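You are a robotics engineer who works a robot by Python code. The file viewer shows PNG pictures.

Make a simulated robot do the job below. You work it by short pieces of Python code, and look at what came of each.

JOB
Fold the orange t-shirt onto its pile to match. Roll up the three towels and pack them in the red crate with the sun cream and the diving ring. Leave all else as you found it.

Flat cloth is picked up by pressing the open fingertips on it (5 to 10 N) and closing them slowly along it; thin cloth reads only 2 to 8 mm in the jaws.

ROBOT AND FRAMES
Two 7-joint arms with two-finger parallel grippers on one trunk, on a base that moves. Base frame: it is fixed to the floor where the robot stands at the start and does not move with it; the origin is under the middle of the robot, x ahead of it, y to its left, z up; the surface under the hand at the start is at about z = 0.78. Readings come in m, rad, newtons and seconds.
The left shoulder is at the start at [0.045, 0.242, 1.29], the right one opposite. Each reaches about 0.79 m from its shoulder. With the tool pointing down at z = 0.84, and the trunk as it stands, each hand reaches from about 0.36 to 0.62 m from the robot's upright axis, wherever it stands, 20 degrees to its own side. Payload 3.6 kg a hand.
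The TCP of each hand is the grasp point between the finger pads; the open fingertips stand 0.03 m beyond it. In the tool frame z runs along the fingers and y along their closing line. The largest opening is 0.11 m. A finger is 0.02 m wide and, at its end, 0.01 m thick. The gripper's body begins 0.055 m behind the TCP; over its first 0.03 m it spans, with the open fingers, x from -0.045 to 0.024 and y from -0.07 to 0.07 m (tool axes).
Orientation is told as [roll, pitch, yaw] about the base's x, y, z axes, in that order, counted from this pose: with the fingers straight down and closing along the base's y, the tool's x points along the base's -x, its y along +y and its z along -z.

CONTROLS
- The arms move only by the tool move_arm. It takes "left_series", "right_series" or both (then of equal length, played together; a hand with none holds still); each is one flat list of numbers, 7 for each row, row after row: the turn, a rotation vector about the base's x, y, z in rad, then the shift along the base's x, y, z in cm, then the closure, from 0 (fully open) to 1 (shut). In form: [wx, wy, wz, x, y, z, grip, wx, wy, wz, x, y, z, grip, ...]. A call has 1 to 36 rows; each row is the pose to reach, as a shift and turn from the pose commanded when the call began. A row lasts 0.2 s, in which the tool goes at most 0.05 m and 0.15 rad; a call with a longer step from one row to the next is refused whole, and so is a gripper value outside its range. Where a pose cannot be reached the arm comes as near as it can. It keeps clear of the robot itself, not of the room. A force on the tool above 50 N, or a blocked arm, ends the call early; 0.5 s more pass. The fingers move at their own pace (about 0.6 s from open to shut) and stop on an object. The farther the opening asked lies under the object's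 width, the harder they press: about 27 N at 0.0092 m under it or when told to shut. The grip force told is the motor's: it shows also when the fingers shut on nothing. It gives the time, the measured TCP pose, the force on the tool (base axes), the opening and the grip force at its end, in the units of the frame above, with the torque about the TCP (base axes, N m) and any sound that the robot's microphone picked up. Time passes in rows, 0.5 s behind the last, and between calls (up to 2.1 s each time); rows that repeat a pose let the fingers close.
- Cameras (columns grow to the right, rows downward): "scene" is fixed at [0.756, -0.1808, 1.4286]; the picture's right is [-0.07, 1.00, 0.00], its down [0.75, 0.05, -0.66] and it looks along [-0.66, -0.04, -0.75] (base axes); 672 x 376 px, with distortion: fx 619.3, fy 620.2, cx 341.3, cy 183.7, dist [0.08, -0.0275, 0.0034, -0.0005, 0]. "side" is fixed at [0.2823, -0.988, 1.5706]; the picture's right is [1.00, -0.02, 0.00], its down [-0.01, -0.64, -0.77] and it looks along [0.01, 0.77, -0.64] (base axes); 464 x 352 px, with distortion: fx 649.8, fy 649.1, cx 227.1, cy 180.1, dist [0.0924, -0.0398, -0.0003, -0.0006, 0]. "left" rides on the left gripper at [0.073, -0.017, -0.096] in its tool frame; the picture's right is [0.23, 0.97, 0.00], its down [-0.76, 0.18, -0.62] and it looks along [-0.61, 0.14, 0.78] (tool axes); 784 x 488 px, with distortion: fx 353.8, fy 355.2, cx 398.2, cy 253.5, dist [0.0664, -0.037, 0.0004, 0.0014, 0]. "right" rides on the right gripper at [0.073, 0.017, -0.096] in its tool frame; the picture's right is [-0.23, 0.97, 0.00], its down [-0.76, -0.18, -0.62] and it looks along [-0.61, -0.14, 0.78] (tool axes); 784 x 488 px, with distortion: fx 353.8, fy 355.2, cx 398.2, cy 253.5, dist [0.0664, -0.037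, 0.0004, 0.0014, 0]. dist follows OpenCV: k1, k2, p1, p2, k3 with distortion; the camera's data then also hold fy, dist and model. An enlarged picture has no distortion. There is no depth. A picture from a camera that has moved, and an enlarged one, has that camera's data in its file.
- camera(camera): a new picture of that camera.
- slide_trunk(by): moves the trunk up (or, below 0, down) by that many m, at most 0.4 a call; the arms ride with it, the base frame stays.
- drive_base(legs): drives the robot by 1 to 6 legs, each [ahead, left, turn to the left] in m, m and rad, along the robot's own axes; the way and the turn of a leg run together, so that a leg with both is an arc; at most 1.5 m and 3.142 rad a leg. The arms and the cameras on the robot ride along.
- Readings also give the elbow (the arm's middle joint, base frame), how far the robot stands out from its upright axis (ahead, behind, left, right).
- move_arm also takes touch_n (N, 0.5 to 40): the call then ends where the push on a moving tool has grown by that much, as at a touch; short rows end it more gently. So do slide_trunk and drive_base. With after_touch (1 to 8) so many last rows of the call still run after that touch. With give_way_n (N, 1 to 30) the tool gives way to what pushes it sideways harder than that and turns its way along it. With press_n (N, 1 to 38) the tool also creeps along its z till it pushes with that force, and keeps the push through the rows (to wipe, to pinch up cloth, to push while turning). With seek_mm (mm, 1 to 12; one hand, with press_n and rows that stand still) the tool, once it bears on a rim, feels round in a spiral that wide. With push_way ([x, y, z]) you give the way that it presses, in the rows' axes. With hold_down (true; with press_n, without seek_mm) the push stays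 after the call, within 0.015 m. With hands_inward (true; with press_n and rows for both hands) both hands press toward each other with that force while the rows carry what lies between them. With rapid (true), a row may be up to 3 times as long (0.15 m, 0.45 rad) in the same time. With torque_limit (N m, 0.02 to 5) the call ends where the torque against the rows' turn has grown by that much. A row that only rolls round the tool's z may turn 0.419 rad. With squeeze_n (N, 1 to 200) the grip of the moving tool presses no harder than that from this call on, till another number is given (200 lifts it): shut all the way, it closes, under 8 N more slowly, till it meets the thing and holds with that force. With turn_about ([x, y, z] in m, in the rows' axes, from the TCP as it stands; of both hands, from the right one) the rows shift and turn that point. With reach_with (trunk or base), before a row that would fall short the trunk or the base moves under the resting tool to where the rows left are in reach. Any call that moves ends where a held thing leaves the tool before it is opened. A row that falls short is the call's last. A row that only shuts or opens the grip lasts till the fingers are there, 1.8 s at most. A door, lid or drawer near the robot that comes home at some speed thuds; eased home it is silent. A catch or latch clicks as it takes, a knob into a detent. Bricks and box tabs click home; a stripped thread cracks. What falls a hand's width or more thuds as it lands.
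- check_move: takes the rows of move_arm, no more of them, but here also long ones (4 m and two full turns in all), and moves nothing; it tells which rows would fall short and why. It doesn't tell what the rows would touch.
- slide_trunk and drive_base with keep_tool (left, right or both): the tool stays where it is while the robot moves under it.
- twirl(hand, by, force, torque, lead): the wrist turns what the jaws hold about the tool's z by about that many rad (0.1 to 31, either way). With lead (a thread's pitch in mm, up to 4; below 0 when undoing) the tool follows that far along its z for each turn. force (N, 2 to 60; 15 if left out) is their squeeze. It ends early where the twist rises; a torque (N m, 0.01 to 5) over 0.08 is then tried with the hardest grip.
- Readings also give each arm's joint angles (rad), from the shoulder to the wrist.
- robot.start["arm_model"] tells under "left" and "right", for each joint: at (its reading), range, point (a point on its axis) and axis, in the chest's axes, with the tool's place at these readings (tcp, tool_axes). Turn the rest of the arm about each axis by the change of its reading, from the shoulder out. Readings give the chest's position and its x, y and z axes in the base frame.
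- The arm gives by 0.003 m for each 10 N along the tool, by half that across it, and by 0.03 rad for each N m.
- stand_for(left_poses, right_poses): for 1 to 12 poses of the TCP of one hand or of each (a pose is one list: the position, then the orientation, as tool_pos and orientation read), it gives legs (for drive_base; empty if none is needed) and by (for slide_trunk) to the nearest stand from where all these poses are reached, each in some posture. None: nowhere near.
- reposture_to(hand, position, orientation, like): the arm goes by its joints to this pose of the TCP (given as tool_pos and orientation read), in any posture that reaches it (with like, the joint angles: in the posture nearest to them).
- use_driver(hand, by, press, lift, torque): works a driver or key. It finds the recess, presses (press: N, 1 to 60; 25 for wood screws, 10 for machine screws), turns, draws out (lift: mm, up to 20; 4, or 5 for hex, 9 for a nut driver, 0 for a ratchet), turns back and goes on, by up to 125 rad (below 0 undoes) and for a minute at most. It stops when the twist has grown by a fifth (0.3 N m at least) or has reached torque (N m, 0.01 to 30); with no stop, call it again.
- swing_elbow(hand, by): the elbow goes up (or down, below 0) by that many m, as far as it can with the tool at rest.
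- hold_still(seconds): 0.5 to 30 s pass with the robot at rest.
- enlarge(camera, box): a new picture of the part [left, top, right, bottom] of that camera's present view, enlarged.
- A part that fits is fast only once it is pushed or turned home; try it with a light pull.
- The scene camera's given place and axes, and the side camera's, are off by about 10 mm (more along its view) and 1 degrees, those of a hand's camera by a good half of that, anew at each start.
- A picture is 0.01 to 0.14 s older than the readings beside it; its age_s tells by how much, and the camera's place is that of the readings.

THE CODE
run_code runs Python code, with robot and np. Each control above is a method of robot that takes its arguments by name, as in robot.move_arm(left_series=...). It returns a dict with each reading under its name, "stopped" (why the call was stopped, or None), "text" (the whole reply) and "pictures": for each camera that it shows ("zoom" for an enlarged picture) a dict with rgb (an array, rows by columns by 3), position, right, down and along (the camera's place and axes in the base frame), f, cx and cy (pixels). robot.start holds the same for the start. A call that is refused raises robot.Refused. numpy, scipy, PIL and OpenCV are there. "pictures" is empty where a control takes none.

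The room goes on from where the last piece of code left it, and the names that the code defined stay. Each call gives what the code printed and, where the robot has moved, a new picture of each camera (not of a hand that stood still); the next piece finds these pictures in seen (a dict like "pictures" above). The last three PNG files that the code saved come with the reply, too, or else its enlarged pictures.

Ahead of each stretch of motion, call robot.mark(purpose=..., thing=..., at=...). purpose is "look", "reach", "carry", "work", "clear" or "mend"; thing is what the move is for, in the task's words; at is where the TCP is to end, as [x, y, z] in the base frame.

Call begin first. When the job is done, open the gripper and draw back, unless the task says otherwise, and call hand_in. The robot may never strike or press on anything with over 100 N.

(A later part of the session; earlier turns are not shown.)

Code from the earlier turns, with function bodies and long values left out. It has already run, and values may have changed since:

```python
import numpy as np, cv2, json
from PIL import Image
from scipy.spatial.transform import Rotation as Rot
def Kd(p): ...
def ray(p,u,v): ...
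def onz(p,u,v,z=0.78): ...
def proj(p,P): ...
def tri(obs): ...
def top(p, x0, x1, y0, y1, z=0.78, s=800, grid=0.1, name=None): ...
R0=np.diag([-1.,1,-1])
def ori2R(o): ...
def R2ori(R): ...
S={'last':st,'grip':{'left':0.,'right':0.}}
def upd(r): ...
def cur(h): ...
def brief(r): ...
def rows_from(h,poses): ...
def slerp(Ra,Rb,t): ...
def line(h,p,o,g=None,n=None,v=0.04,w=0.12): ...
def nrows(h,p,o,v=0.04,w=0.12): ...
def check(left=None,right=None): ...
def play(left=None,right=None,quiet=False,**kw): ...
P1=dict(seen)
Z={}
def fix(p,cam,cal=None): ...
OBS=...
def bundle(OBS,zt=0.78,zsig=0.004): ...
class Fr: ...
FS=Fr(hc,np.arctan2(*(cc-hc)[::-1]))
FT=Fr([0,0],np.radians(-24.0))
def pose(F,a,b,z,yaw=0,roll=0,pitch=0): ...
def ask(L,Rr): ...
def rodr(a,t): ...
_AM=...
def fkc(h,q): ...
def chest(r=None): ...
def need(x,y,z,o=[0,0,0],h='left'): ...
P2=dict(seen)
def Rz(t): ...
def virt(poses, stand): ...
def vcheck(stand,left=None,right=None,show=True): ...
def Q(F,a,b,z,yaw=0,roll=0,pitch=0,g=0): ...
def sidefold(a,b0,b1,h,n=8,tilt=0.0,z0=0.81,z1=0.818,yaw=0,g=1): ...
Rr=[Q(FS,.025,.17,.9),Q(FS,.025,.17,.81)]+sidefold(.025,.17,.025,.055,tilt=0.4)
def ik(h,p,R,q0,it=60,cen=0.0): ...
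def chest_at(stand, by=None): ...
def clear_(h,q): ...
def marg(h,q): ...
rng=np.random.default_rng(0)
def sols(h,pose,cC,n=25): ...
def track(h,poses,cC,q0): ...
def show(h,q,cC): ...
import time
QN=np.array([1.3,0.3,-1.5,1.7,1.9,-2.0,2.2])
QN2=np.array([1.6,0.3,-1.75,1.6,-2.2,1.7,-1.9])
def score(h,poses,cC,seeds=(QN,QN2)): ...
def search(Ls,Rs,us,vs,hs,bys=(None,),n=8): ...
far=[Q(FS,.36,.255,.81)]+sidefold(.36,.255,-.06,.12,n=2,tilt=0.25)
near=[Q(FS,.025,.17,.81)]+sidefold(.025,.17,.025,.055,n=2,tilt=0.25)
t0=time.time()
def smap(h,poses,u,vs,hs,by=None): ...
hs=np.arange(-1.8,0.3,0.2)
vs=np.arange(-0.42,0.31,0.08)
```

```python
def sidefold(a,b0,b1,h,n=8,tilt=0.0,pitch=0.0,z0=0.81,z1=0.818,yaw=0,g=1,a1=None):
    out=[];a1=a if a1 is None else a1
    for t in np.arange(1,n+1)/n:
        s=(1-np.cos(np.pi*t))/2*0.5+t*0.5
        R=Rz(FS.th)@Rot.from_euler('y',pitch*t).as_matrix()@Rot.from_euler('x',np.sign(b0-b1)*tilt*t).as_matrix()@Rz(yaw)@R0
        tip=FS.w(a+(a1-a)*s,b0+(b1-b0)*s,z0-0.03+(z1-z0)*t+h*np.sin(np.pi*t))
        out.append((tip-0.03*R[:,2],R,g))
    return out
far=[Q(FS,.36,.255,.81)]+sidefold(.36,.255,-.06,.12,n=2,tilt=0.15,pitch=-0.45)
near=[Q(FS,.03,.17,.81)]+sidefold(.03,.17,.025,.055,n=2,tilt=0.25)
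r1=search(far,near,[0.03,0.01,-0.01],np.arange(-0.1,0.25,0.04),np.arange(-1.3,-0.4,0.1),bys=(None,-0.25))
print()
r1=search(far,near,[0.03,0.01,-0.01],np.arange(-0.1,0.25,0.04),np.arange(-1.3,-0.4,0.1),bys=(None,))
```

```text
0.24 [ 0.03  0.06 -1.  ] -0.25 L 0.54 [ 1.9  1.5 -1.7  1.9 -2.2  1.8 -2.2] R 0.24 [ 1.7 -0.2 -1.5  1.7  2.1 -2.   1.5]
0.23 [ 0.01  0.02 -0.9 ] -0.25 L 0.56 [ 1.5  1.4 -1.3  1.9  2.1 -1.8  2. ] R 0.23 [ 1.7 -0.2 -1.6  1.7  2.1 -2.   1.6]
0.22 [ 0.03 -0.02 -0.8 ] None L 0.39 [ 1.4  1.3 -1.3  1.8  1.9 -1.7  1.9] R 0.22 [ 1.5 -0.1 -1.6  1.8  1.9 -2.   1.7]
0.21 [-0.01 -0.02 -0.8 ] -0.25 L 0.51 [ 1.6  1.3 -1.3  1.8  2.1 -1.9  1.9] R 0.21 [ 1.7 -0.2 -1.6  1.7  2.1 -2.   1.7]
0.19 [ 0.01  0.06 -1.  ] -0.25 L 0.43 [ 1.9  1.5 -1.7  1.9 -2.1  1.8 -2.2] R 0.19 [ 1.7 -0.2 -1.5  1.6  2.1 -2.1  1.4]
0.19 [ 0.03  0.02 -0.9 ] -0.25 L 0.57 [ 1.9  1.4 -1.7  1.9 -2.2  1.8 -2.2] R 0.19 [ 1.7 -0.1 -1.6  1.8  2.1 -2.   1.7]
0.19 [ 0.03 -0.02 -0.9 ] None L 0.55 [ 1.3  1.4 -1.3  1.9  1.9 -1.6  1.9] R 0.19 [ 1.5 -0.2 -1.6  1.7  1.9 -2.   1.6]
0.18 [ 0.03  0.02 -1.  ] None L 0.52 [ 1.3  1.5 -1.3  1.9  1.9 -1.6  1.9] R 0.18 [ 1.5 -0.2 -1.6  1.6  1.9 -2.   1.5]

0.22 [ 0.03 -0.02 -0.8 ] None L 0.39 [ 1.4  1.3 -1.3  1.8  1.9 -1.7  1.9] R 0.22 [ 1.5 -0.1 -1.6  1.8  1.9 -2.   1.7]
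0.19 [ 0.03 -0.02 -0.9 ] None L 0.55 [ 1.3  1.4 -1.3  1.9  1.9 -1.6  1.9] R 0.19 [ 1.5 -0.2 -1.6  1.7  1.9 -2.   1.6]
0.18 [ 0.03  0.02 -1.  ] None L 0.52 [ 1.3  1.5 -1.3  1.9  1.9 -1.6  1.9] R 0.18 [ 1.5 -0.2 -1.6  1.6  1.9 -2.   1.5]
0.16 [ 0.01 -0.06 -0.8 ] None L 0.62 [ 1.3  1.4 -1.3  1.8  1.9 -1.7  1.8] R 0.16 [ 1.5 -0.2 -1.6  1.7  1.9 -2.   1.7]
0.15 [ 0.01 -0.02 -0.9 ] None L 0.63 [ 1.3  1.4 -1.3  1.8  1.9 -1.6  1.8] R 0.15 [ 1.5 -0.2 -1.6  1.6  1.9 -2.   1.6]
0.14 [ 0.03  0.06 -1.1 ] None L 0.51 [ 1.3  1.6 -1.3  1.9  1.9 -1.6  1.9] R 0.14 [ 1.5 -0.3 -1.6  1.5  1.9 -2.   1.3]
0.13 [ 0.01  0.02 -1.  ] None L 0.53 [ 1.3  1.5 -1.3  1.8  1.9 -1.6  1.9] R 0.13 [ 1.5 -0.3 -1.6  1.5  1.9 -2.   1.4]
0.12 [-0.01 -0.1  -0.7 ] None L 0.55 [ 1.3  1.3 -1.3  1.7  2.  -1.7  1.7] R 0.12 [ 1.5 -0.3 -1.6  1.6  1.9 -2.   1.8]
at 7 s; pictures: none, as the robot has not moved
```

```python
print(S['last']['stands out'],S['last']['right_joint angles'],S['last']['left_joint angles'])
q=fix(P1['scene'],'scene')
for uv in [(640,104),(560,80),(400,27),(320,8)]: print(uv,FT.l(onz(q,*uv,z=0)).round(2))
ST1=(0.02,-0.025,-0.84)
def RF(stand): return Fr(FT.w(stand[0],stand[1])[:2],FT.th+stand[2])
F1=RF(ST1)
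far=[Q(FS,.36,.255,.9),Q(FS,.36,.255,.81)]+sidefold(.36,.255,-.06,.12,n=6,tilt=0.15,pitch=-0.45)
near=[Q(FS,.03,.17,.9),Q(FS,.03,.17,.81)]+sidefold(.03,.17,.025,.055,n=6,tilt=0.25)
for via in [[(0.45,-0.4,1.02,-0.2),(0.53,-0.15,0.95,0.3),(0.45,0.05,0.92,0.7)],[(0.5,-0.45,1.0,-0.3),(0.62,-0.24,0.95,0.2),(0.5,0.03,0.92,0.7)],[(0.4,-0.45,0.95,-0.3),(0.5,-0.24,0.9,0.2),(0.45,0.0,0.9,0.7)]]:
    vv=[Q(F1,a,b,z,yaw=y) for a,b,z,y in via]
    vcheck(ST1,[far[0]]*3+far,vv+near)
```

```text
[0.47, 0.3, 0.46, 0.54] [2.175, 0.002, 0.908, 2.208, 0.073, 2.379, 0.346] [2.772, 0.606, -1.796, 2.128, 2.763, -1.791, 2.117]
(640, 104) [-1.08  0.27]
(560, 80) [-1.08  0.01]
(400, 27) [-1.12 -0.61]
(320, 8) [-1.09 -0.95]
[ 0.02 -0.02 -0.84] right hand would fall short: row 2, 3, 4, 5, 6, 7, 8, 9, 10, 11 (row 2: joint 2, 3 at its end (1 is at the shoulder); short by 0.171 m and 0.314 rad; another posture of the arm reaches the last pose)
[ 0.02 -0.02 -0.84] right hand would fall short: row 3, 4, 5, 6, 7, 8, 9, 10, 11 (row 3: joint 2, 3 at its end (1 is at the shoulder); short by 0.29 m and 0.489 rad; another posture of the arm reaches the last pose)
[ 0.02 -0.02 -0.84] right hand would fall short: row 2, 3, 4, 5, 6, 7, 8, 9, 10, 11 (row 2: joint 2, 3 at its end (1 is at the shoulder); short by 0.084 m and 0.175 rad; another posture of the arm reaches the last pose)
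at 7 s; pictures: scene, side
```

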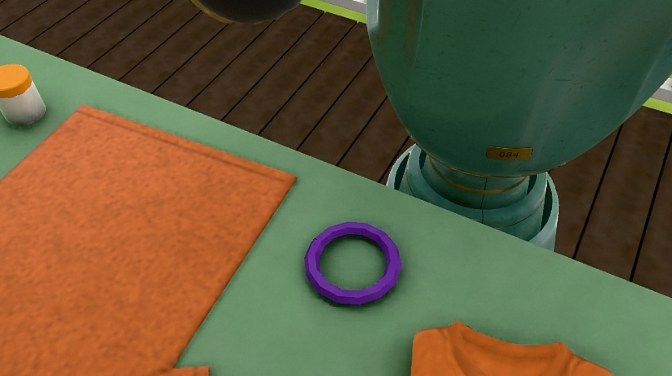

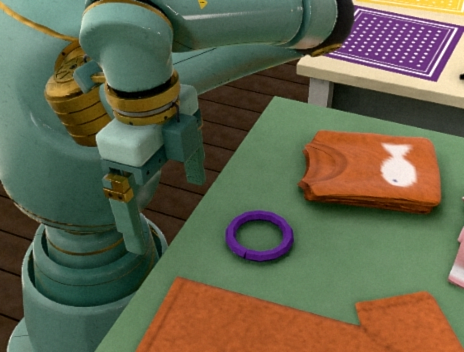

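```python
def leg_to(stand,frm=None):
    bx,by,bh=frm or S['last']['robot x, y, heading'];o=FT.w(stand[0],stand[1])[:2];th=FT.th+stand[2]-bh
    d=Rz(-bh)[:2,:2]@(o-[bx,by])
    if abs(th)>1e-3:
        V=np.array([[np.sin(th),-(1-np.cos(th))],[1-np.cos(th),np.sin(th)]])/th;d=np.linalg.solve(V,d)
    return [float(d[0]),float(d[1]),float(th)]
def where():
    bx,by,bh=S['last']['robot x, y, heading'];u,v=FT.l([bx,by]);return (float(u),float(v),float(bh-FT.th))
def drive(stand,**kw):
    r=upd(robot.drive_base(legs=[leg_to(stand)],**kw));brief(r);print('stand',np.round(where(),3));return r
def G(w): return float(1-w/0.11)
robot.mark(purpose="reach",thing="the orange t-shirt's left sleeve",at=list(map(float,FS.w(.36,.255,.9))))
r=drive(ST1)
if not r['stopped']:
    p,R,_=Q(FS,.35,.255,.92)
    pl=line('left',p,R,g=G(0.04));check(left=pl)
    r=play(left=pl)
    print(r['left_joint angles'])
```

```text
t 10.2 stopped: None
  left [0.2469, -0.356, 1.12] [-0.002, -0.199, -1.096] F [0.0, 0.4, -0.6] open 0.1101 g 0.1 elb [0.473, -0.165, 1.305]
  right [-0.3627, -0.3927, 1.1187] [0.002, -0.101, -1.745] F [0.4, 0.2, -0.2] open 0.1101 g 0.1 elb [-0.113, -0.4928, 1.213]
  base [0.0104, -0.0343, -1.247] chest [0.0402, -0.119, 1.0946] [0.3099, -0.9184, -0.2461] trunk [-0.205, 0.558]
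stand [ 0.023 -0.027 -0.828]
every row is in reach
t 12.6 stopped: None
  left [0.5523, -0.3384, 0.9197] [0.0, 0.004, -0.36] F [-0.4, 0.0, -0.1] open 0.0402 g 0.0 elb [0.5859, -0.0509, 1.1221]
  right [-0.3629, -0.3931, 1.1185] [0.002, -0.101, -1.745] F [0.2, 0.4, 0.0] open 0.1101 g 0.1 elb [-0.113, -0.4928, 1.213]
  base [0.0104, -0.0343, -1.247] chest [0.0398, -0.1192, 1.0946] [0.3106, -0.9181, -0.2463] trunk [-0.205, 0.558]
  > left joints allow a turn about the tool's z of: [5.061, -1.047]
[2.337, 1.335, -2.103, 1.911, 2.25, -1.824, 2.0]
at 13 s; pictures: scene, right, left, side
```

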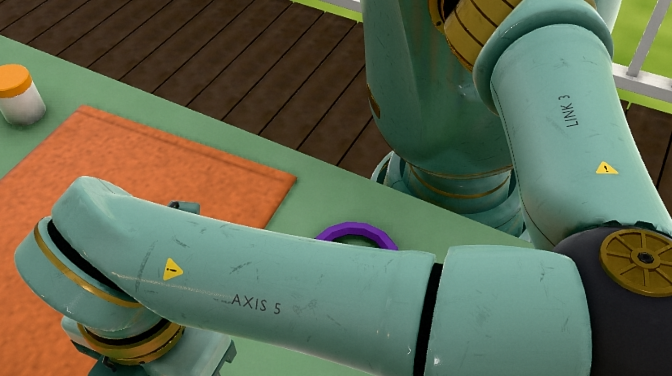

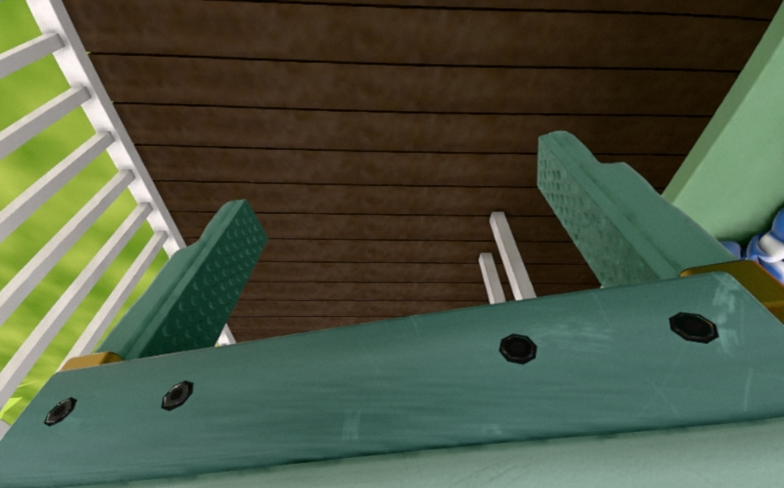

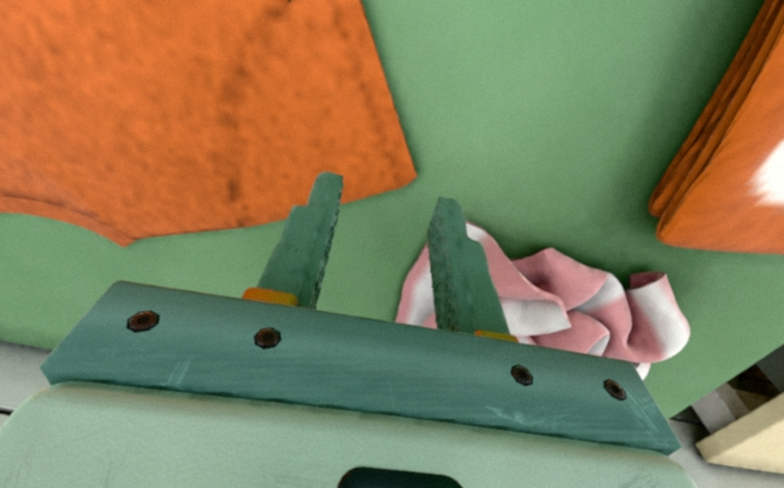

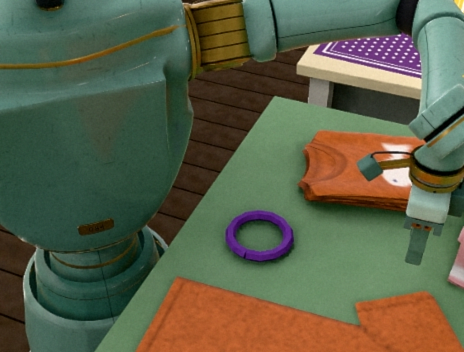

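```python
P3=dict(seen)
cC=chest();pre=Q(FS,.035,.165,.94)
ss=sols('right',pre,cC,n=40)
for q in ss: show('right',q,cC)
c,C=cC;qg,e=ik('right',C.T@(pre[0]-c),C.T@pre[1],QN,cen=0.3);show('right',qg,cC)
q0=np.array(S['last']['right_joint angles'])
for t in np.linspace(0,1,7):
    p,R,pts,_=fkc('right',q0+(qg-q0)*t);print((c+C@p).round(2),(c+C@pts[3]).round(2),(c+C@pts[5]).round(2))
robot.mark(purpose="reach",thing="the orange t-shirt's left hem corner",at=list(map(float,pre[0])))
try:
    r=upd(robot.reposture_to(hand='right',position=list(map(float,pre[0])),orientation=list(map(float,R2ori(pre[1]))),like=list(map(float,qg))));brief(r);print(r['right_joint angles'])
except robot.Refused as e: print('refused',e)
```

```text
right [ 1.87 -0.16 -1.47  1.78  2.31 -2.03  1.73] marg 0.24 clear 0.020 elbow z 1.10
    right [ 2.14 -0.16 -1.67  1.78  2.35 -1.63  1.49] marg 0.24 clear 0.020 elbow z 1.18
    right [ 2.06 -0.15 -1.61  1.78 -1.9   1.75 -2.65] marg 0.25 clear 0.020 elbow z 1.16
    right [ 1.89 -0.16 -1.48  1.78  2.31 -2.    1.72] marg 0.25 clear 0.020 elbow z 1.11
[-0.36 -0.39  1.12] [-0.11 -0.49  1.21] [-0.36 -0.37  1.31]
[-0.42 -0.32  1.26] [-0.1  -0.49  1.21] [-0.28 -0.35  1.38]
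[-0.33 -0.25  1.47] [-0.08 -0.49  1.2 ] [-0.17 -0.33  1.42]
[-0.07 -0.2   1.56] [-0.06 -0.49  1.18] [-0.04 -0.32  1.42]
[ 0.21 -0.19  1.42] [-0.04 -0.48  1.16] [ 0.08 -0.31  1.36]
[ 0.3  -0.23  1.15] [-0.02 -0.48  1.14] [ 0.17 -0.31  1.26]
[ 0.23 -0.31  0.94] [-0.01 -0.48  1.11] [ 0.23 -0.31  1.13]
t 20.1 stopped: None
  left [0.5522, -0.3386, 0.9195] [0.0, 0.002, -0.36] F [-0.1, 0.1, -0.3] open 0.0402 g 0.1 elb [0.586, -0.0509, 1.1229]
  right [0.2252, -0.3132, 0.9399] [-0.002, -0.002, -0.356] F [-0.2, 0.3, -0.1] open 0.1101 g 0.0 elb [-0.0131, -0.4769, 1.108]
  base [0.0104, -0.0343, -1.247] chest [0.0399, -0.119, 1.0948] [0.3106, -0.9182, -0.246] trunk [-0.205, 0.558]
[1.88, -0.155, -1.487, 1.789, 2.302, -1.997, 1.721]
at 20 s; pictures: scene, right, side
```

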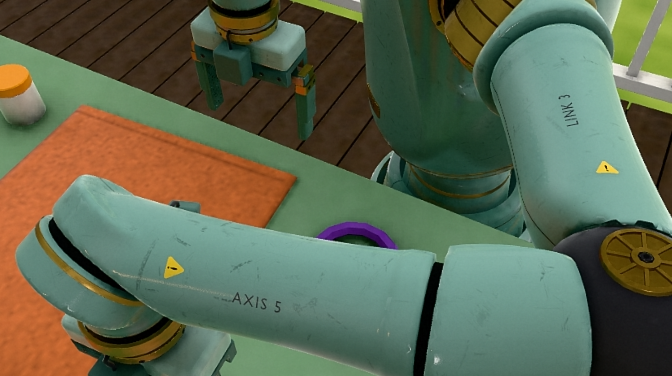

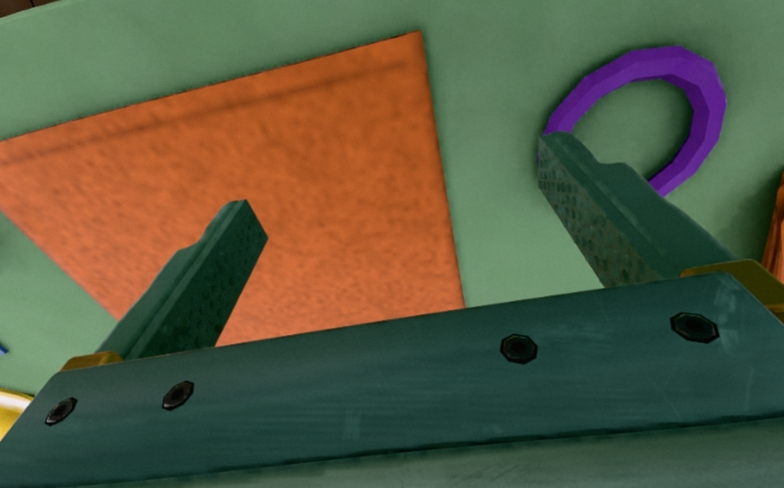

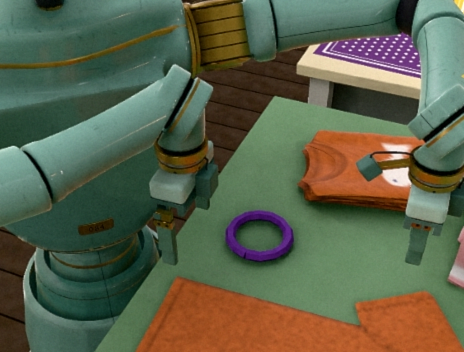

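```python
P4=dict(seen)
OBS['hemL'][1].append(('right',P4['right'],422,31))
OBS['slLup'][1].append(('left',P3['left'],417,179))
OBS['hemR']=(True,[('scene',Z['sc_jar'],297,222),('right',P2['right'],170,6)])
OBS['scolL']=(True,[('right',Z['r_shirt'],508,407),('left',P3['left'],127,246),('right',P2['right'],498,270)])
OBS['slLlow'][1].append(('right',P2['right'],606,121))
OBS.pop('pink')
X=bundle(OBS)
for k in ['hemL','hemR','slLup','slLlow','scolL']: print(k,FS.l(X[k]).round(4))
def topF(p,F,a0,a1,b0,b1,z=0.781,s=1000,grid=0.05,name=None,cam=None,marks=()):
    if cam: p=fix(p,cam)
    q=dict(p);Rr=Rz(-F.th)
    q['position']=Rr@(np.array(p['position'])-np.r_[F.o,0])
    for k in ['right','down','along']: q[k]=Rr@np.array(p[k])
    im=top(q,a0,a1,b0,b1,z=z,s=s,grid=grid)
    for a,b in marks: cv2.drawMarker(im,(int((b1-b)*s),int((a1-a)*s)),(0,255,255),cv2.MARKER_CROSS,12,1)
    if name: Image.fromarray(im).save(name)
    return im
a=topF(P3['left'],FS,0.25,0.55,0.0,0.36,s=1500,cam='left');b=topF(P4['right'],FS,-0.05,0.25,0.0,0.36,s=1500,cam='right')
a2=topF(P3['left'],FS,0.25,0.55,0.0,0.36,s=1500);b2=topF(P4['right'],FS,-0.05,0.25,0.0,0.36,s=1500)
Image.fromarray(np.hstack([np.vstack([a,b]),np.vstack([a2,b2])])).save('t1.png')
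check(left=far,right=near)
```

```text
scene [ 0.0096  0.0103 -0.0044 -0.0019  0.0057  0.0065]
side [ 0.0026  0.0084 -0.0097 -0.0057  0.0009 -0.0055]
left [ 0.0013 -0.0005  0.0069  0.0014 -0.0018 -0.0129]
right [-0.001   0.0002  0.0055 -0.002   0.0052  0.0046]
z 0.779640351837633
hemL [ 0.2007 -0.2857  0.7795] [('scene', [2.5, 0.7]), ('side', [-0.5, -0.7]), ('right', [-3.7, 1.7])]
slLlow [ 0.4768 -0.3511  0.7803] [('right', [0.7, 0.1]), ('right', [0.1, 1.9]), ('side', [-0.3, 1.9]), ('scene', [0.7, 0.4]), ('left', [-0.5, 0.2]), ('right', [-0.1, -1.4])]
slLup [ 0.5917 -0.329   0.7801] [('right', [1.3, 3.3]), ('side', [0.0, 0.0]), ('left', [0.5, -2.3]), ('right', [0.6, 1.0]), ('left', [-1.8, -2.0])]
pitL [ 0.4764 -0.3897  0.7787] [('right', [1.6, -1.6]), ('right', [-1.8, 1.4]), ('side', [0.5, 0.1]), ('scene', [-0.4, -1.1])]
eye [ 0.5859 -0.0991  0.8184] [('side', [0.6, -5.7]), ('left', [0.8, -0.7]), ('left', [0.4, 1.7]), ('right', [-1.1, -0.1])]
tcorner [0.3976 0.2412 0.7799] [('left', [0.2, -0.0]), ('side', [0.1, 0.2])]
colR [ 0.4212 -0.0847  0.8095] [('scene', [-0.3, -0.1]), ('left', [0.1, 0.0])]
colL [0.4373 0.0186 0.8093] [('scene', [-2.7, 0.1]), ('left', [1.1, 0.8]), ('side', [-0.4, 0.2])]
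band1 [0.507  0.4307 0.7798] [('left', [0.0, 0.1]), ('side', [-0.1, 0.1]), ('left', [-0.0, 0.0])]
band2 [0.7671 0.2899 0.778 ] [('side', [-0.2, 0.1]), ('left', [-0.1, 0.3])]
band3 [0.6499 0.6865 0.7814] [('side', [0.1, -0.1]), ('left', [-0.5, 0.2]), ('left', [0.4, -0.5])]
hemR [ 0.0731 -0.6301  0.7797] [('scene', [-2.1, 0.0]), ('right', [0.3, -0.5])]
scolL [ 0.628  -0.5813  0.779 ] [('right', [-2.1, -0.1]), ('left', [-0.7, 1.1]), ('right', [3.1, -0.8])]
hemL [0.0018 0.1825]
hemR [ 0.0025 -0.1848]
slLup [0.3833 0.2784]
slLlow [0.2834 0.2176]
scolL [0.5053 0.0547]
every row is in reach
at 20 s; pictures: scene, side, t1.png
```

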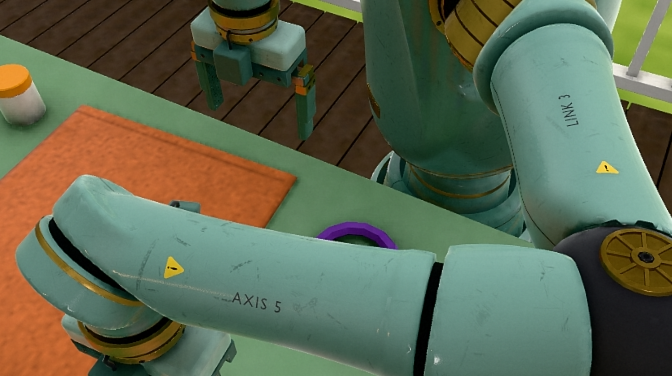

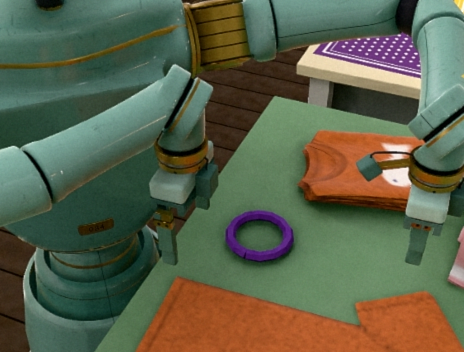

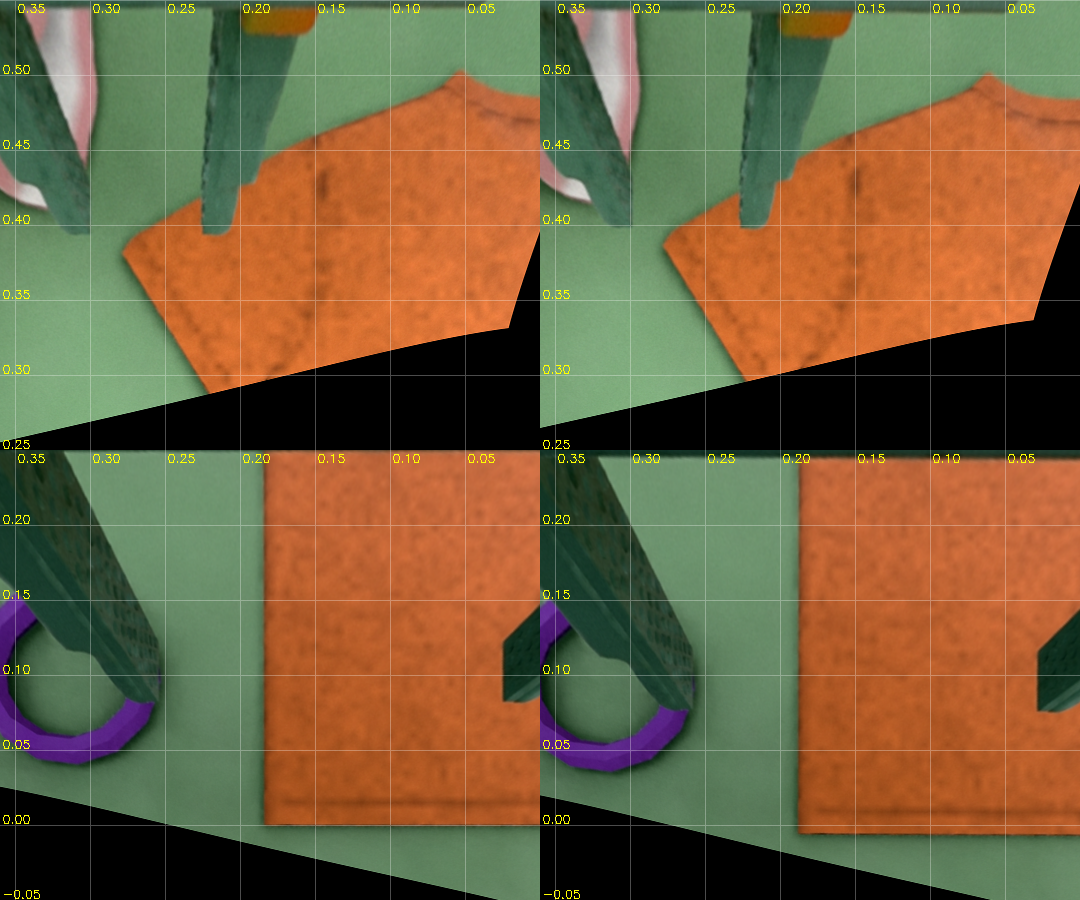

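```python
def pinch_rows(h,w0,slide=0.0,pre=5,step=0.004):
    # slide: +1/-1 keeps the finger on the tool's +y/-y side still while the other sweeps in
    p,R=cur(h);y=R[:,1].copy();y[2]=0;out=[(p,R,G(w0))]*pre
    ws=list(np.arange(w0-step,0.0115,-step))+[0,0,0]
    for w in ws: out.append((p+slide*y*(w0-max(w,0.004))/2,R,G(w)))
    return out
W0=0.036
gl=Q(FS,.372,.247,.816);gr=Q(FS,.026,.160,.816)
robot.mark(purpose="reach",thing="the orange t-shirt's left sleeve and hem corner",at=list(map(float,gl[0])))
n=5
pl=line('left',gl[0],gl[1],g=G(W0),n=n);pr=line('right',gr[0],gr[1],g=G(W0),n=n)
pr=[(p,R,G(W0)) for p,R,g in pr];pl=[(p,R,G(W0)) for p,R,g in pl]
r=play(left=pl,right=pr)
if not r['stopped']:
    robot.mark(purpose="work",thing="the orange t-shirt: pinch its left side",at=list(map(float,FS.w(.372,.231,.81))))
    r=play(left=pinch_rows('left',W0,-1),right=pinch_rows('right',W0,-1),press_n=7)
```

```text
t 21.6 stopped: None
  left [0.5702, -0.3546, 0.8164] [0.002, -0.007, -0.353] F [-0.8, -0.2, 0.1] open 0.0362 g 0.1 elb [0.5869, -0.082, 1.101]
  right [0.2156, -0.3146, 0.816] [0.002, 0.002, -0.358] F [-0.3, 0.2, 0.5] open 0.0355 g 0.1 elb [-0.0262, -0.4739, 1.0121]
  base [0.0104, -0.0343, -1.247] chest [0.0399, -0.1188, 1.0951] [0.3106, -0.9183, -0.2455] trunk [-0.205, 0.558]
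  > left joints allow a turn about the tool's z of: [4.887, -1.222]
  > right joints allow a turn about the tool's z of: [1.745, -5.061]
t 24.5 stopped: None
  left [0.5646, -0.3692, 0.8116] [0.003, -0.004, -0.349] F [0.6, 2.1, 7.3] open 0.005 g 4.4 elb [0.5851, -0.0999, 1.101]
  right [0.2108, -0.3289, 0.812] [0.002, 0.003, -0.356] F [1.6, 1.6, 7.4] open 0.0045 g 6.7 elb [-0.036, -0.4801, 1.009]
  base [0.0104, -0.0343, -1.247] chest [0.0393, -0.1177, 1.0954] [0.3108, -0.9185, -0.2444] trunk [-0.205, 0.558]
  > left joints allow a turn about the tool's z of: [4.887, -1.222]
  > right joints allow a turn about the tool's z of: [1.571, -4.887]
at 25 s; pictures: scene, right, left, side
```

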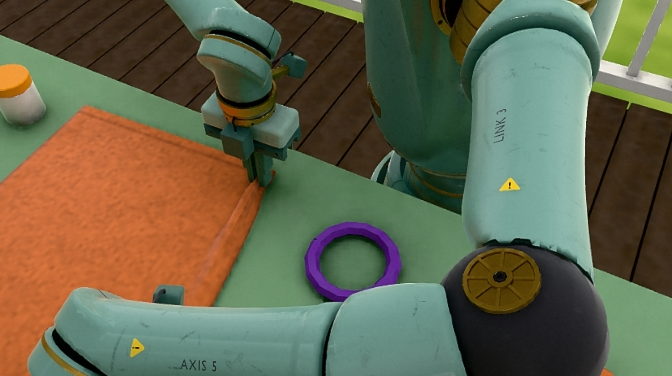

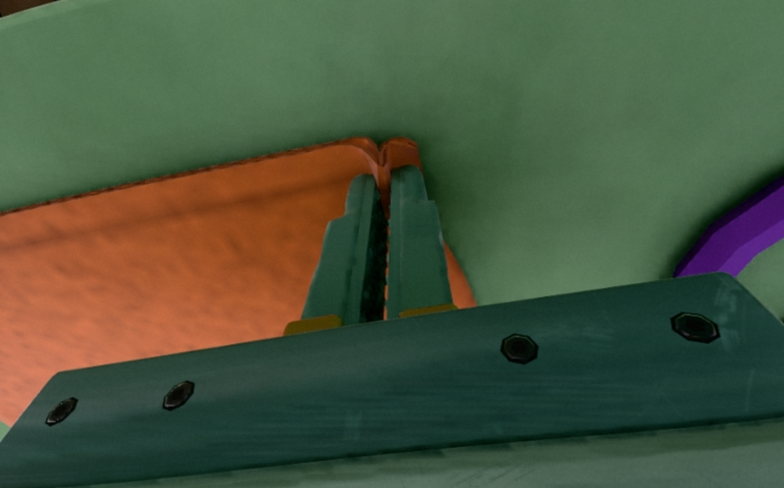

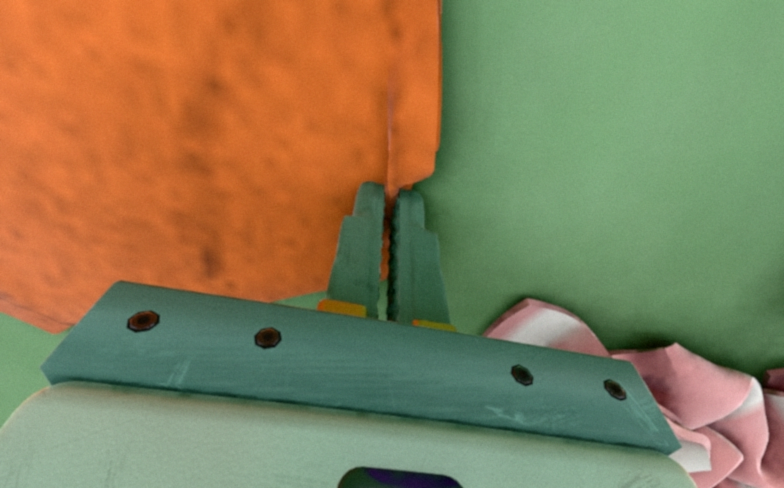

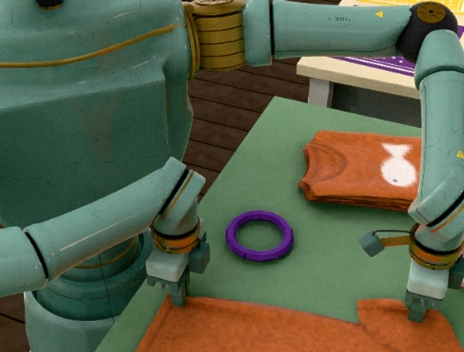

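```python
def tipF(h,F):
    p,R=cur(h);t=p+0.03*R[:,2];return np.r_[F.l(t),t[2]]
tl=tipF('left',FS);tr=tipF('right',FS);print(tl,tr)
N=12
for tilt,pit in [(0.5,-0.5),(0.4,-0.5),(0.3,-0.5),(0.2,-0.45)]:
    fl=sidefold(tl[0],tl[1],-0.028,0.11,n=N,tilt=tilt,pitch=pit,z0=0.815,z1=0.824)
    fr=sidefold(tr[0],tr[1],0.058,0.036,n=N,tilt=0.55,z0=0.815,z1=0.824)
    t=check(left=fl,right=fr)['text']
    if 'every row' in t: break
else: raise SystemExit
print(tilt,pit)
robot.mark(purpose="work",thing="the orange t-shirt: fold its left side in",at=list(map(float,fl[-1][0])))
r=play(left=fl,right=fr)
```

```text
[0.37206217 0.23134278 0.78160037] [0.02624536 0.14555626 0.78200019]
left hand would fall short: row 11, 12 (row 11: the arm is stretched; short by 0.015 m and 0.035 rad; the last pose is in reach with the trunk moved by -0.15 m; with reach_with the robot looks for a place from which the rows are in reach)
left hand would fall short: row 12 (row 12: the arm is stretched; short by 0.019 m and 0.035 rad; the last pose is in reach with the trunk moved by -0.1 m; with reach_with the robot looks for a place from which the rows are in reach)
every row is in reach
0.3 -0.5
t 28.1 stopped: None
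  left [0.4578, -0.6161, 0.816] [0.297, -0.499, -0.363] F [-0.6, 0.6, 0.0] open 0.005 g 4.1 elb [0.361, -0.3581, 1.053]
  right [0.1732, -0.4269, 0.8173] [0.548, 0.003, -0.358] F [-0.4, -0.2, 0.3] open 0.0045 g 5.6 elb [-0.1479, -0.4941, 0.952]
  base [0.0104, -0.0343, -1.247] chest [0.0394, -0.1186, 1.0954] [0.3107, -0.9183, -0.2452] trunk [-0.205, 0.558]
  > left joints allow a turn about the tool's z of: [5.061, -1.047]
  > right joints allow a turn about the tool's z of: [2.793, -4.538]
at 28 s; pictures: scene, right, left, side
```

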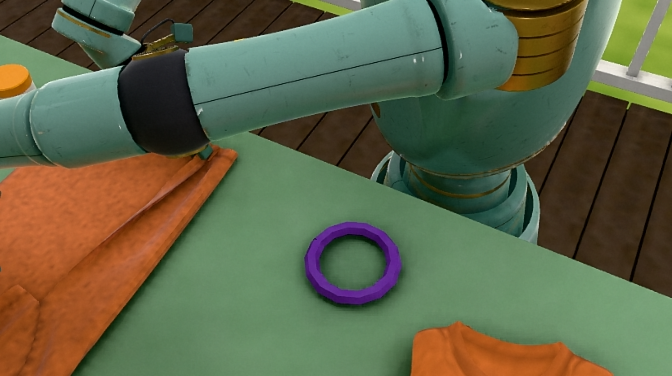

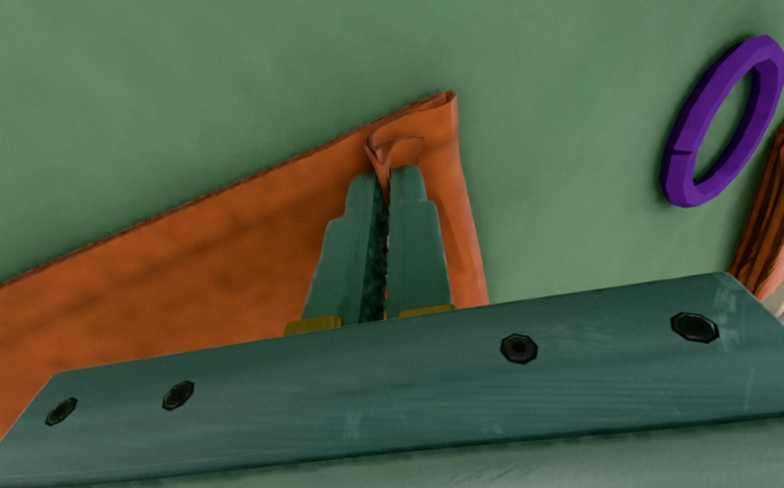

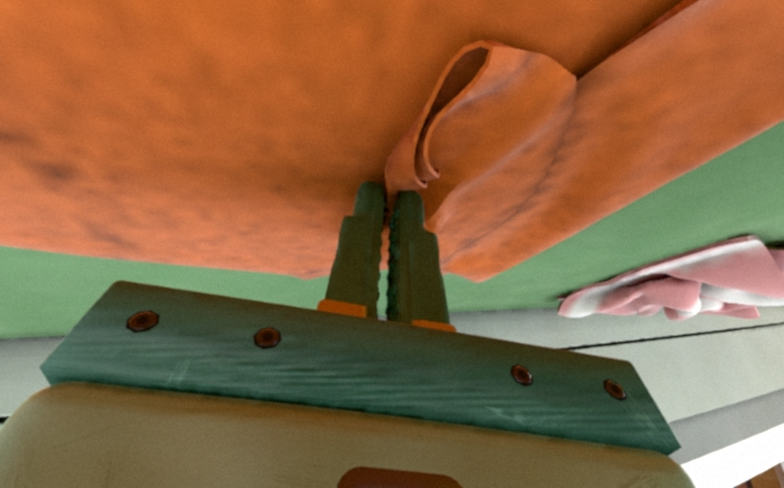

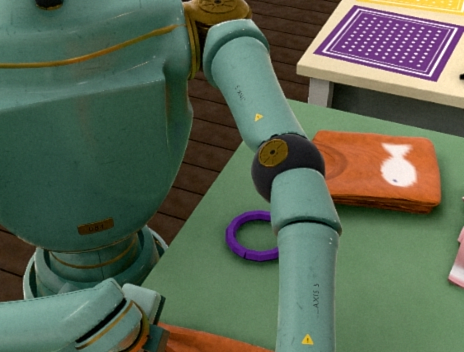

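```python
def views(F,a0,a1,b0,b1,cams,z=0.783,s=1000,name='t1.png',P=None,marks=(),grid=0.05):
    P=P or seen
    ims=[topF(P[c],F,a0,a1,b0,b1,z=z,s=s,cam=c,marks=marks,grid=grid) for c in cams]
    Image.fromarray(np.hstack(ims)).save(name)
views(FS,-0.05,0.56,-0.12,0.2,['scene','left','right'],s=1400)
```

```text
at 28 s; pictures: t1.png
```

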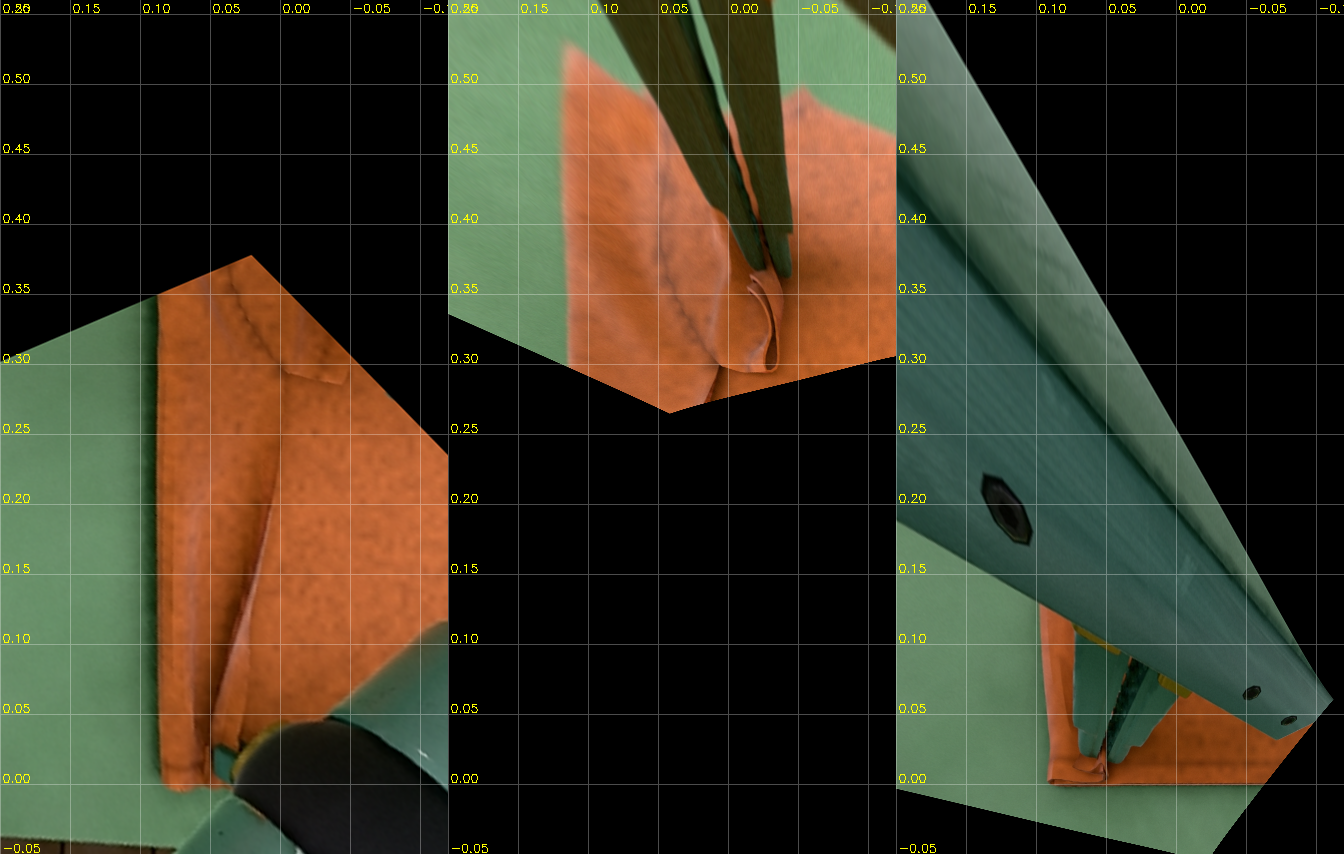

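```python
def rel(h,F,steps):
    # steps: (da,db,dz,opening[,dR rotvec in F axes]) about the fingertip, from the present pose
    p,R=cur(h);tip=p+0.03*R[:,2];out=[]
    for s in steps:
        R2=R if len(s)<5 else Rot.from_rotvec(Rz(F.th)@np.array(s[4],float)).as_matrix()@R
        out.append((tip+Rz(F.th)@np.array(s[:3])-0.03*R2[:,2],R2,G(s[3])))
    return out
rl=rel('left',FS,[(0,0,.002,.016),(0,-.006,.005,.028,(-.04,-.02,0)),(0,-.02,.007,.03,(-.1,-.05,0)),(0,-.035,.008,.03,(-.2,-.08,0)),(0,-.05,.012,.03,(-.28,-.1,0))])
rr=rel('right',FS,[(0,0,.003,.016),(0,-.006,.007,.028,(-.04,0,0)),(0,-.02,.007,.03,(-.1,0,0)),(0,-.035,.006,.03,(-.2,0,0)),(0,-.05,.01,.03,(-.28,0,0))])
if 'every row' in check(left=rl,right=rr)['text']:
    robot.mark(purpose="clear",thing="the orange t-shirt's left side",at=list(map(float,rl[-1][0])))
    r=play(left=rl,right=rr)
```

```text
every row is in reach
t 29.7 stopped: None
  left [0.4409, -0.6565, 0.8271] [-0.029, -0.576, -0.192] F [0.2, 1.1, -2.2] open 0.0309 g 0.0 elb [0.372, -0.3561, 1.0711]
  right [0.1594, -0.4669, 0.8301] [0.267, 0.0, -0.358] F [-0.4, 0.5, -0.3] open 0.0285 g 0.1 elb [-0.1469, -0.5091, 0.989]
  base [0.0104, -0.0343, -1.247] chest [0.0397, -0.1189, 1.0953] [0.3106, -0.9182, -0.2457] trunk [-0.205, 0.558]
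  > left joints allow a turn about the tool's z of: [5.236, -0.873]
  > right joints allow a turn about the tool's z of: [2.793, -4.538]
at 30 s; pictures: scene, right, left, side
```

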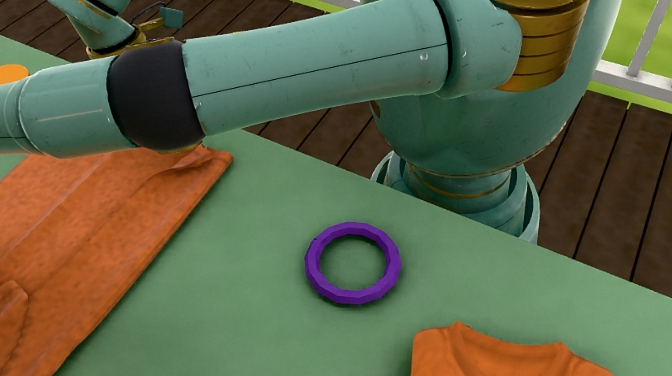

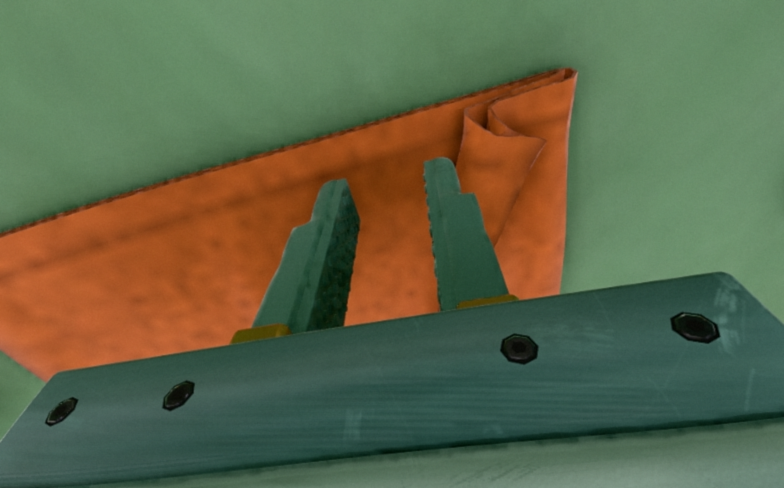

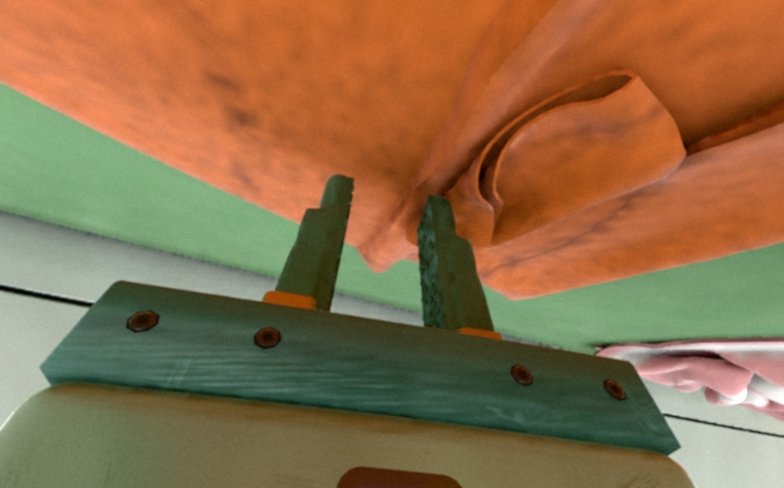

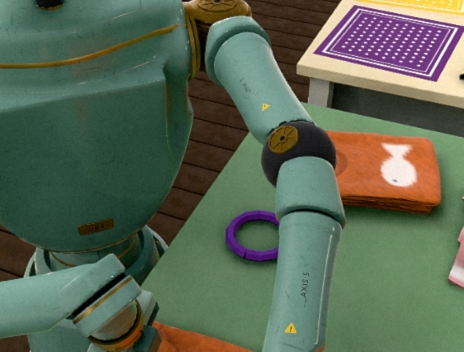

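```python
def path(h,wps,v=0.04,w=0.12,n=None,smooth=True):
    # flowing path through waypoints [(p,R,g)...], corners rounded
    p0,Rc=cur(h);W=[(p0,Rc,S['grip'][h])]+list(wps)
    d=[max(np.linalg.norm(W[i+1][0]-W[i][0])/v,Rot.from_matrix(W[i+1][1]@W[i][1].T).magnitude()/w,1e-3) for i in range(len(W)-1)]
    T=np.r_[0,np.cumsum(d)];N=n or int(np.ceil(T[-1]))
    def at(t):
        i=min(np.searchsorted(T,t,side='right')-1,len(d)-1);f=(t-T[i])/d[i]
        return (W[i][0]+(W[i+1][0]-W[i][0])*f,slerp(W[i][1],W[i+1][1],f),W[i][2]+(W[i+1][2]-W[i][2])*f)
    out=[at(T[-1]*k/N) for k in range(1,N+1)]
    if smooth and N>3:
        Pp=[p0]+[o[0] for o in out]
        out=[((Pp[k]+2*Pp[k+1]+Pp[k+2])/4 if 0<k<N-1 else Pp[k+1],out[k][1],out[k][2]) for k in range(N)]
    return out
def both(wl,wr,**kw):
    n=max(len(path('left',wl,**kw)),len(path('right',wr,**kw)))
    return dict(left=path('left',wl,n=n,**kw),right=path('right',wr,n=n,**kw))
def up(h,dz,g=None):
    p,R=cur(h);return (p+[0,0,dz],R,S['grip'][h] if g is None else g)
mv=both([up('left',0.06),Q(FS,.27,.17,1.03,yaw=-0.4,g=G(W0))],[up('right',0.06),Q(FS,.06,-.10,1.05,g=G(W0))])
if 'every row' in check(**mv)['text']:
    robot.mark(purpose="clear",thing="the orange t-shirt",at=list(map(float,mv['left'][-1][0])))
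    r=play(**mv)
```

```text
every row is in reach
t 32.5 stopped: None
  left [0.4472, -0.3906, 1.0303] [-0.003, -0.002, -0.752] F [-0.3, -0.1, 0.5] open 0.037 g 0.0 elb [0.5609, -0.1241, 1.1981]
  right [0.157, -0.5704, 1.0505] [0.002, 0.0, -0.354] F [-0.4, 0.2, 0.1] open 0.0344 g 0.0 elb [-0.117, -0.511, 1.164]
  base [0.0104, -0.0343, -1.247] chest [0.0398, -0.1186, 1.0949] [0.3106, -0.9182, -0.2457] trunk [-0.205, 0.558]
  > left joints allow a turn about the tool's z of: [5.585, -1.396]
  > right joints allow a turn about the tool's z of: [2.443, -4.538]
at 32 s; pictures: scene, right, left, side
```

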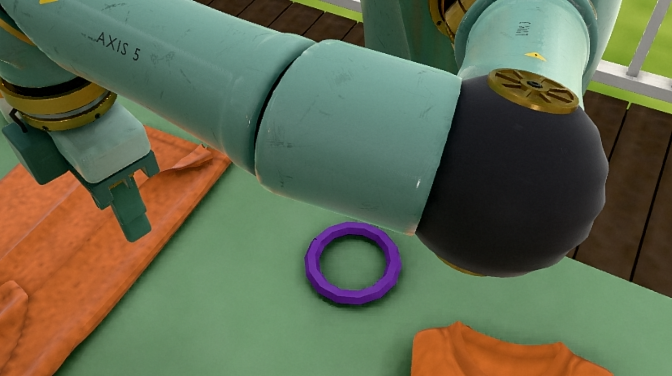

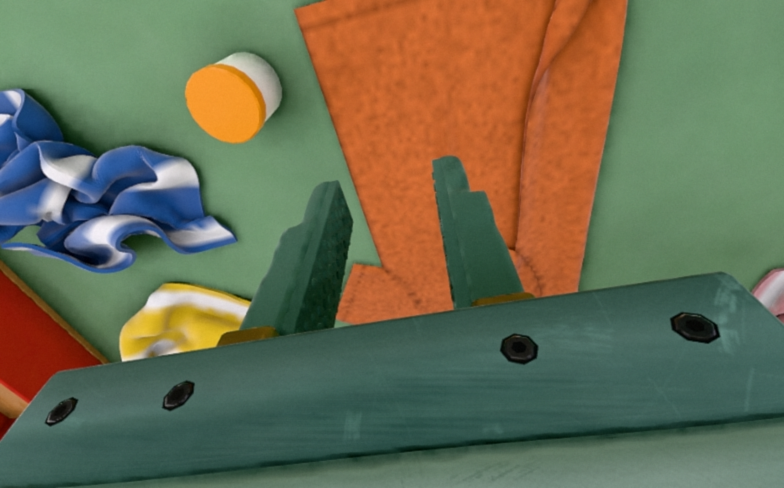

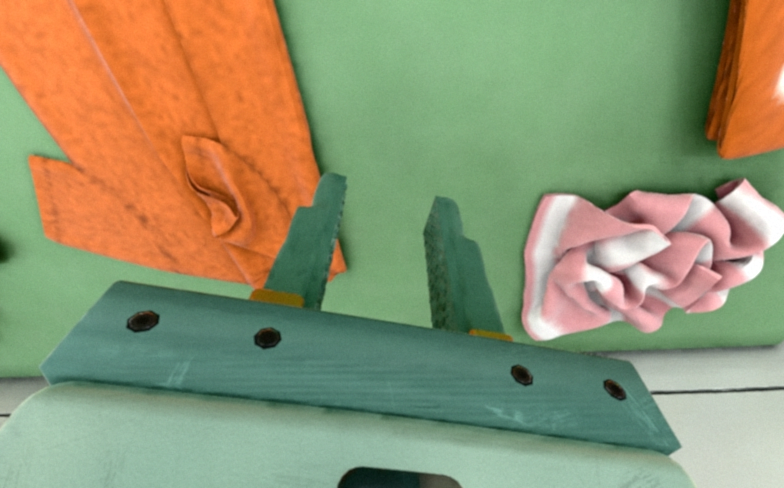

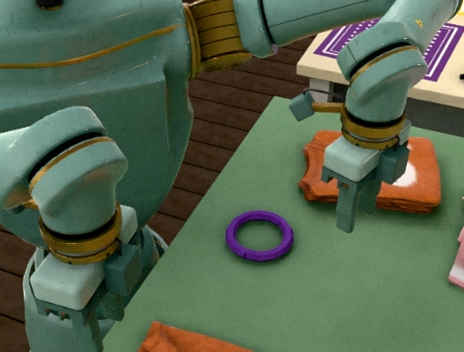

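```python
def zoom(cam,box): return robot.enlarge(camera=cam,box=[int(b) for b in box])['pictures']['zoom']
zl=zoom('left',[0,0,400,300]);zr=zoom('right',[280,0,680,300])
views(FS,-0.05,0.56,-0.32,0.15,['left','right'],s=1400,P={'left':zl,'right':zr})
zl2=zoom('left',[110,90,370,300]);Image.fromarray(zl2['rgb']).save('t2.png')
zs=zoom('scene',[120,110,260,200]);Image.fromarray(zs['rgb']).save('t3.png')
```

```text
at 32 s; pictures: t1.png, t2.png, t3.png
```

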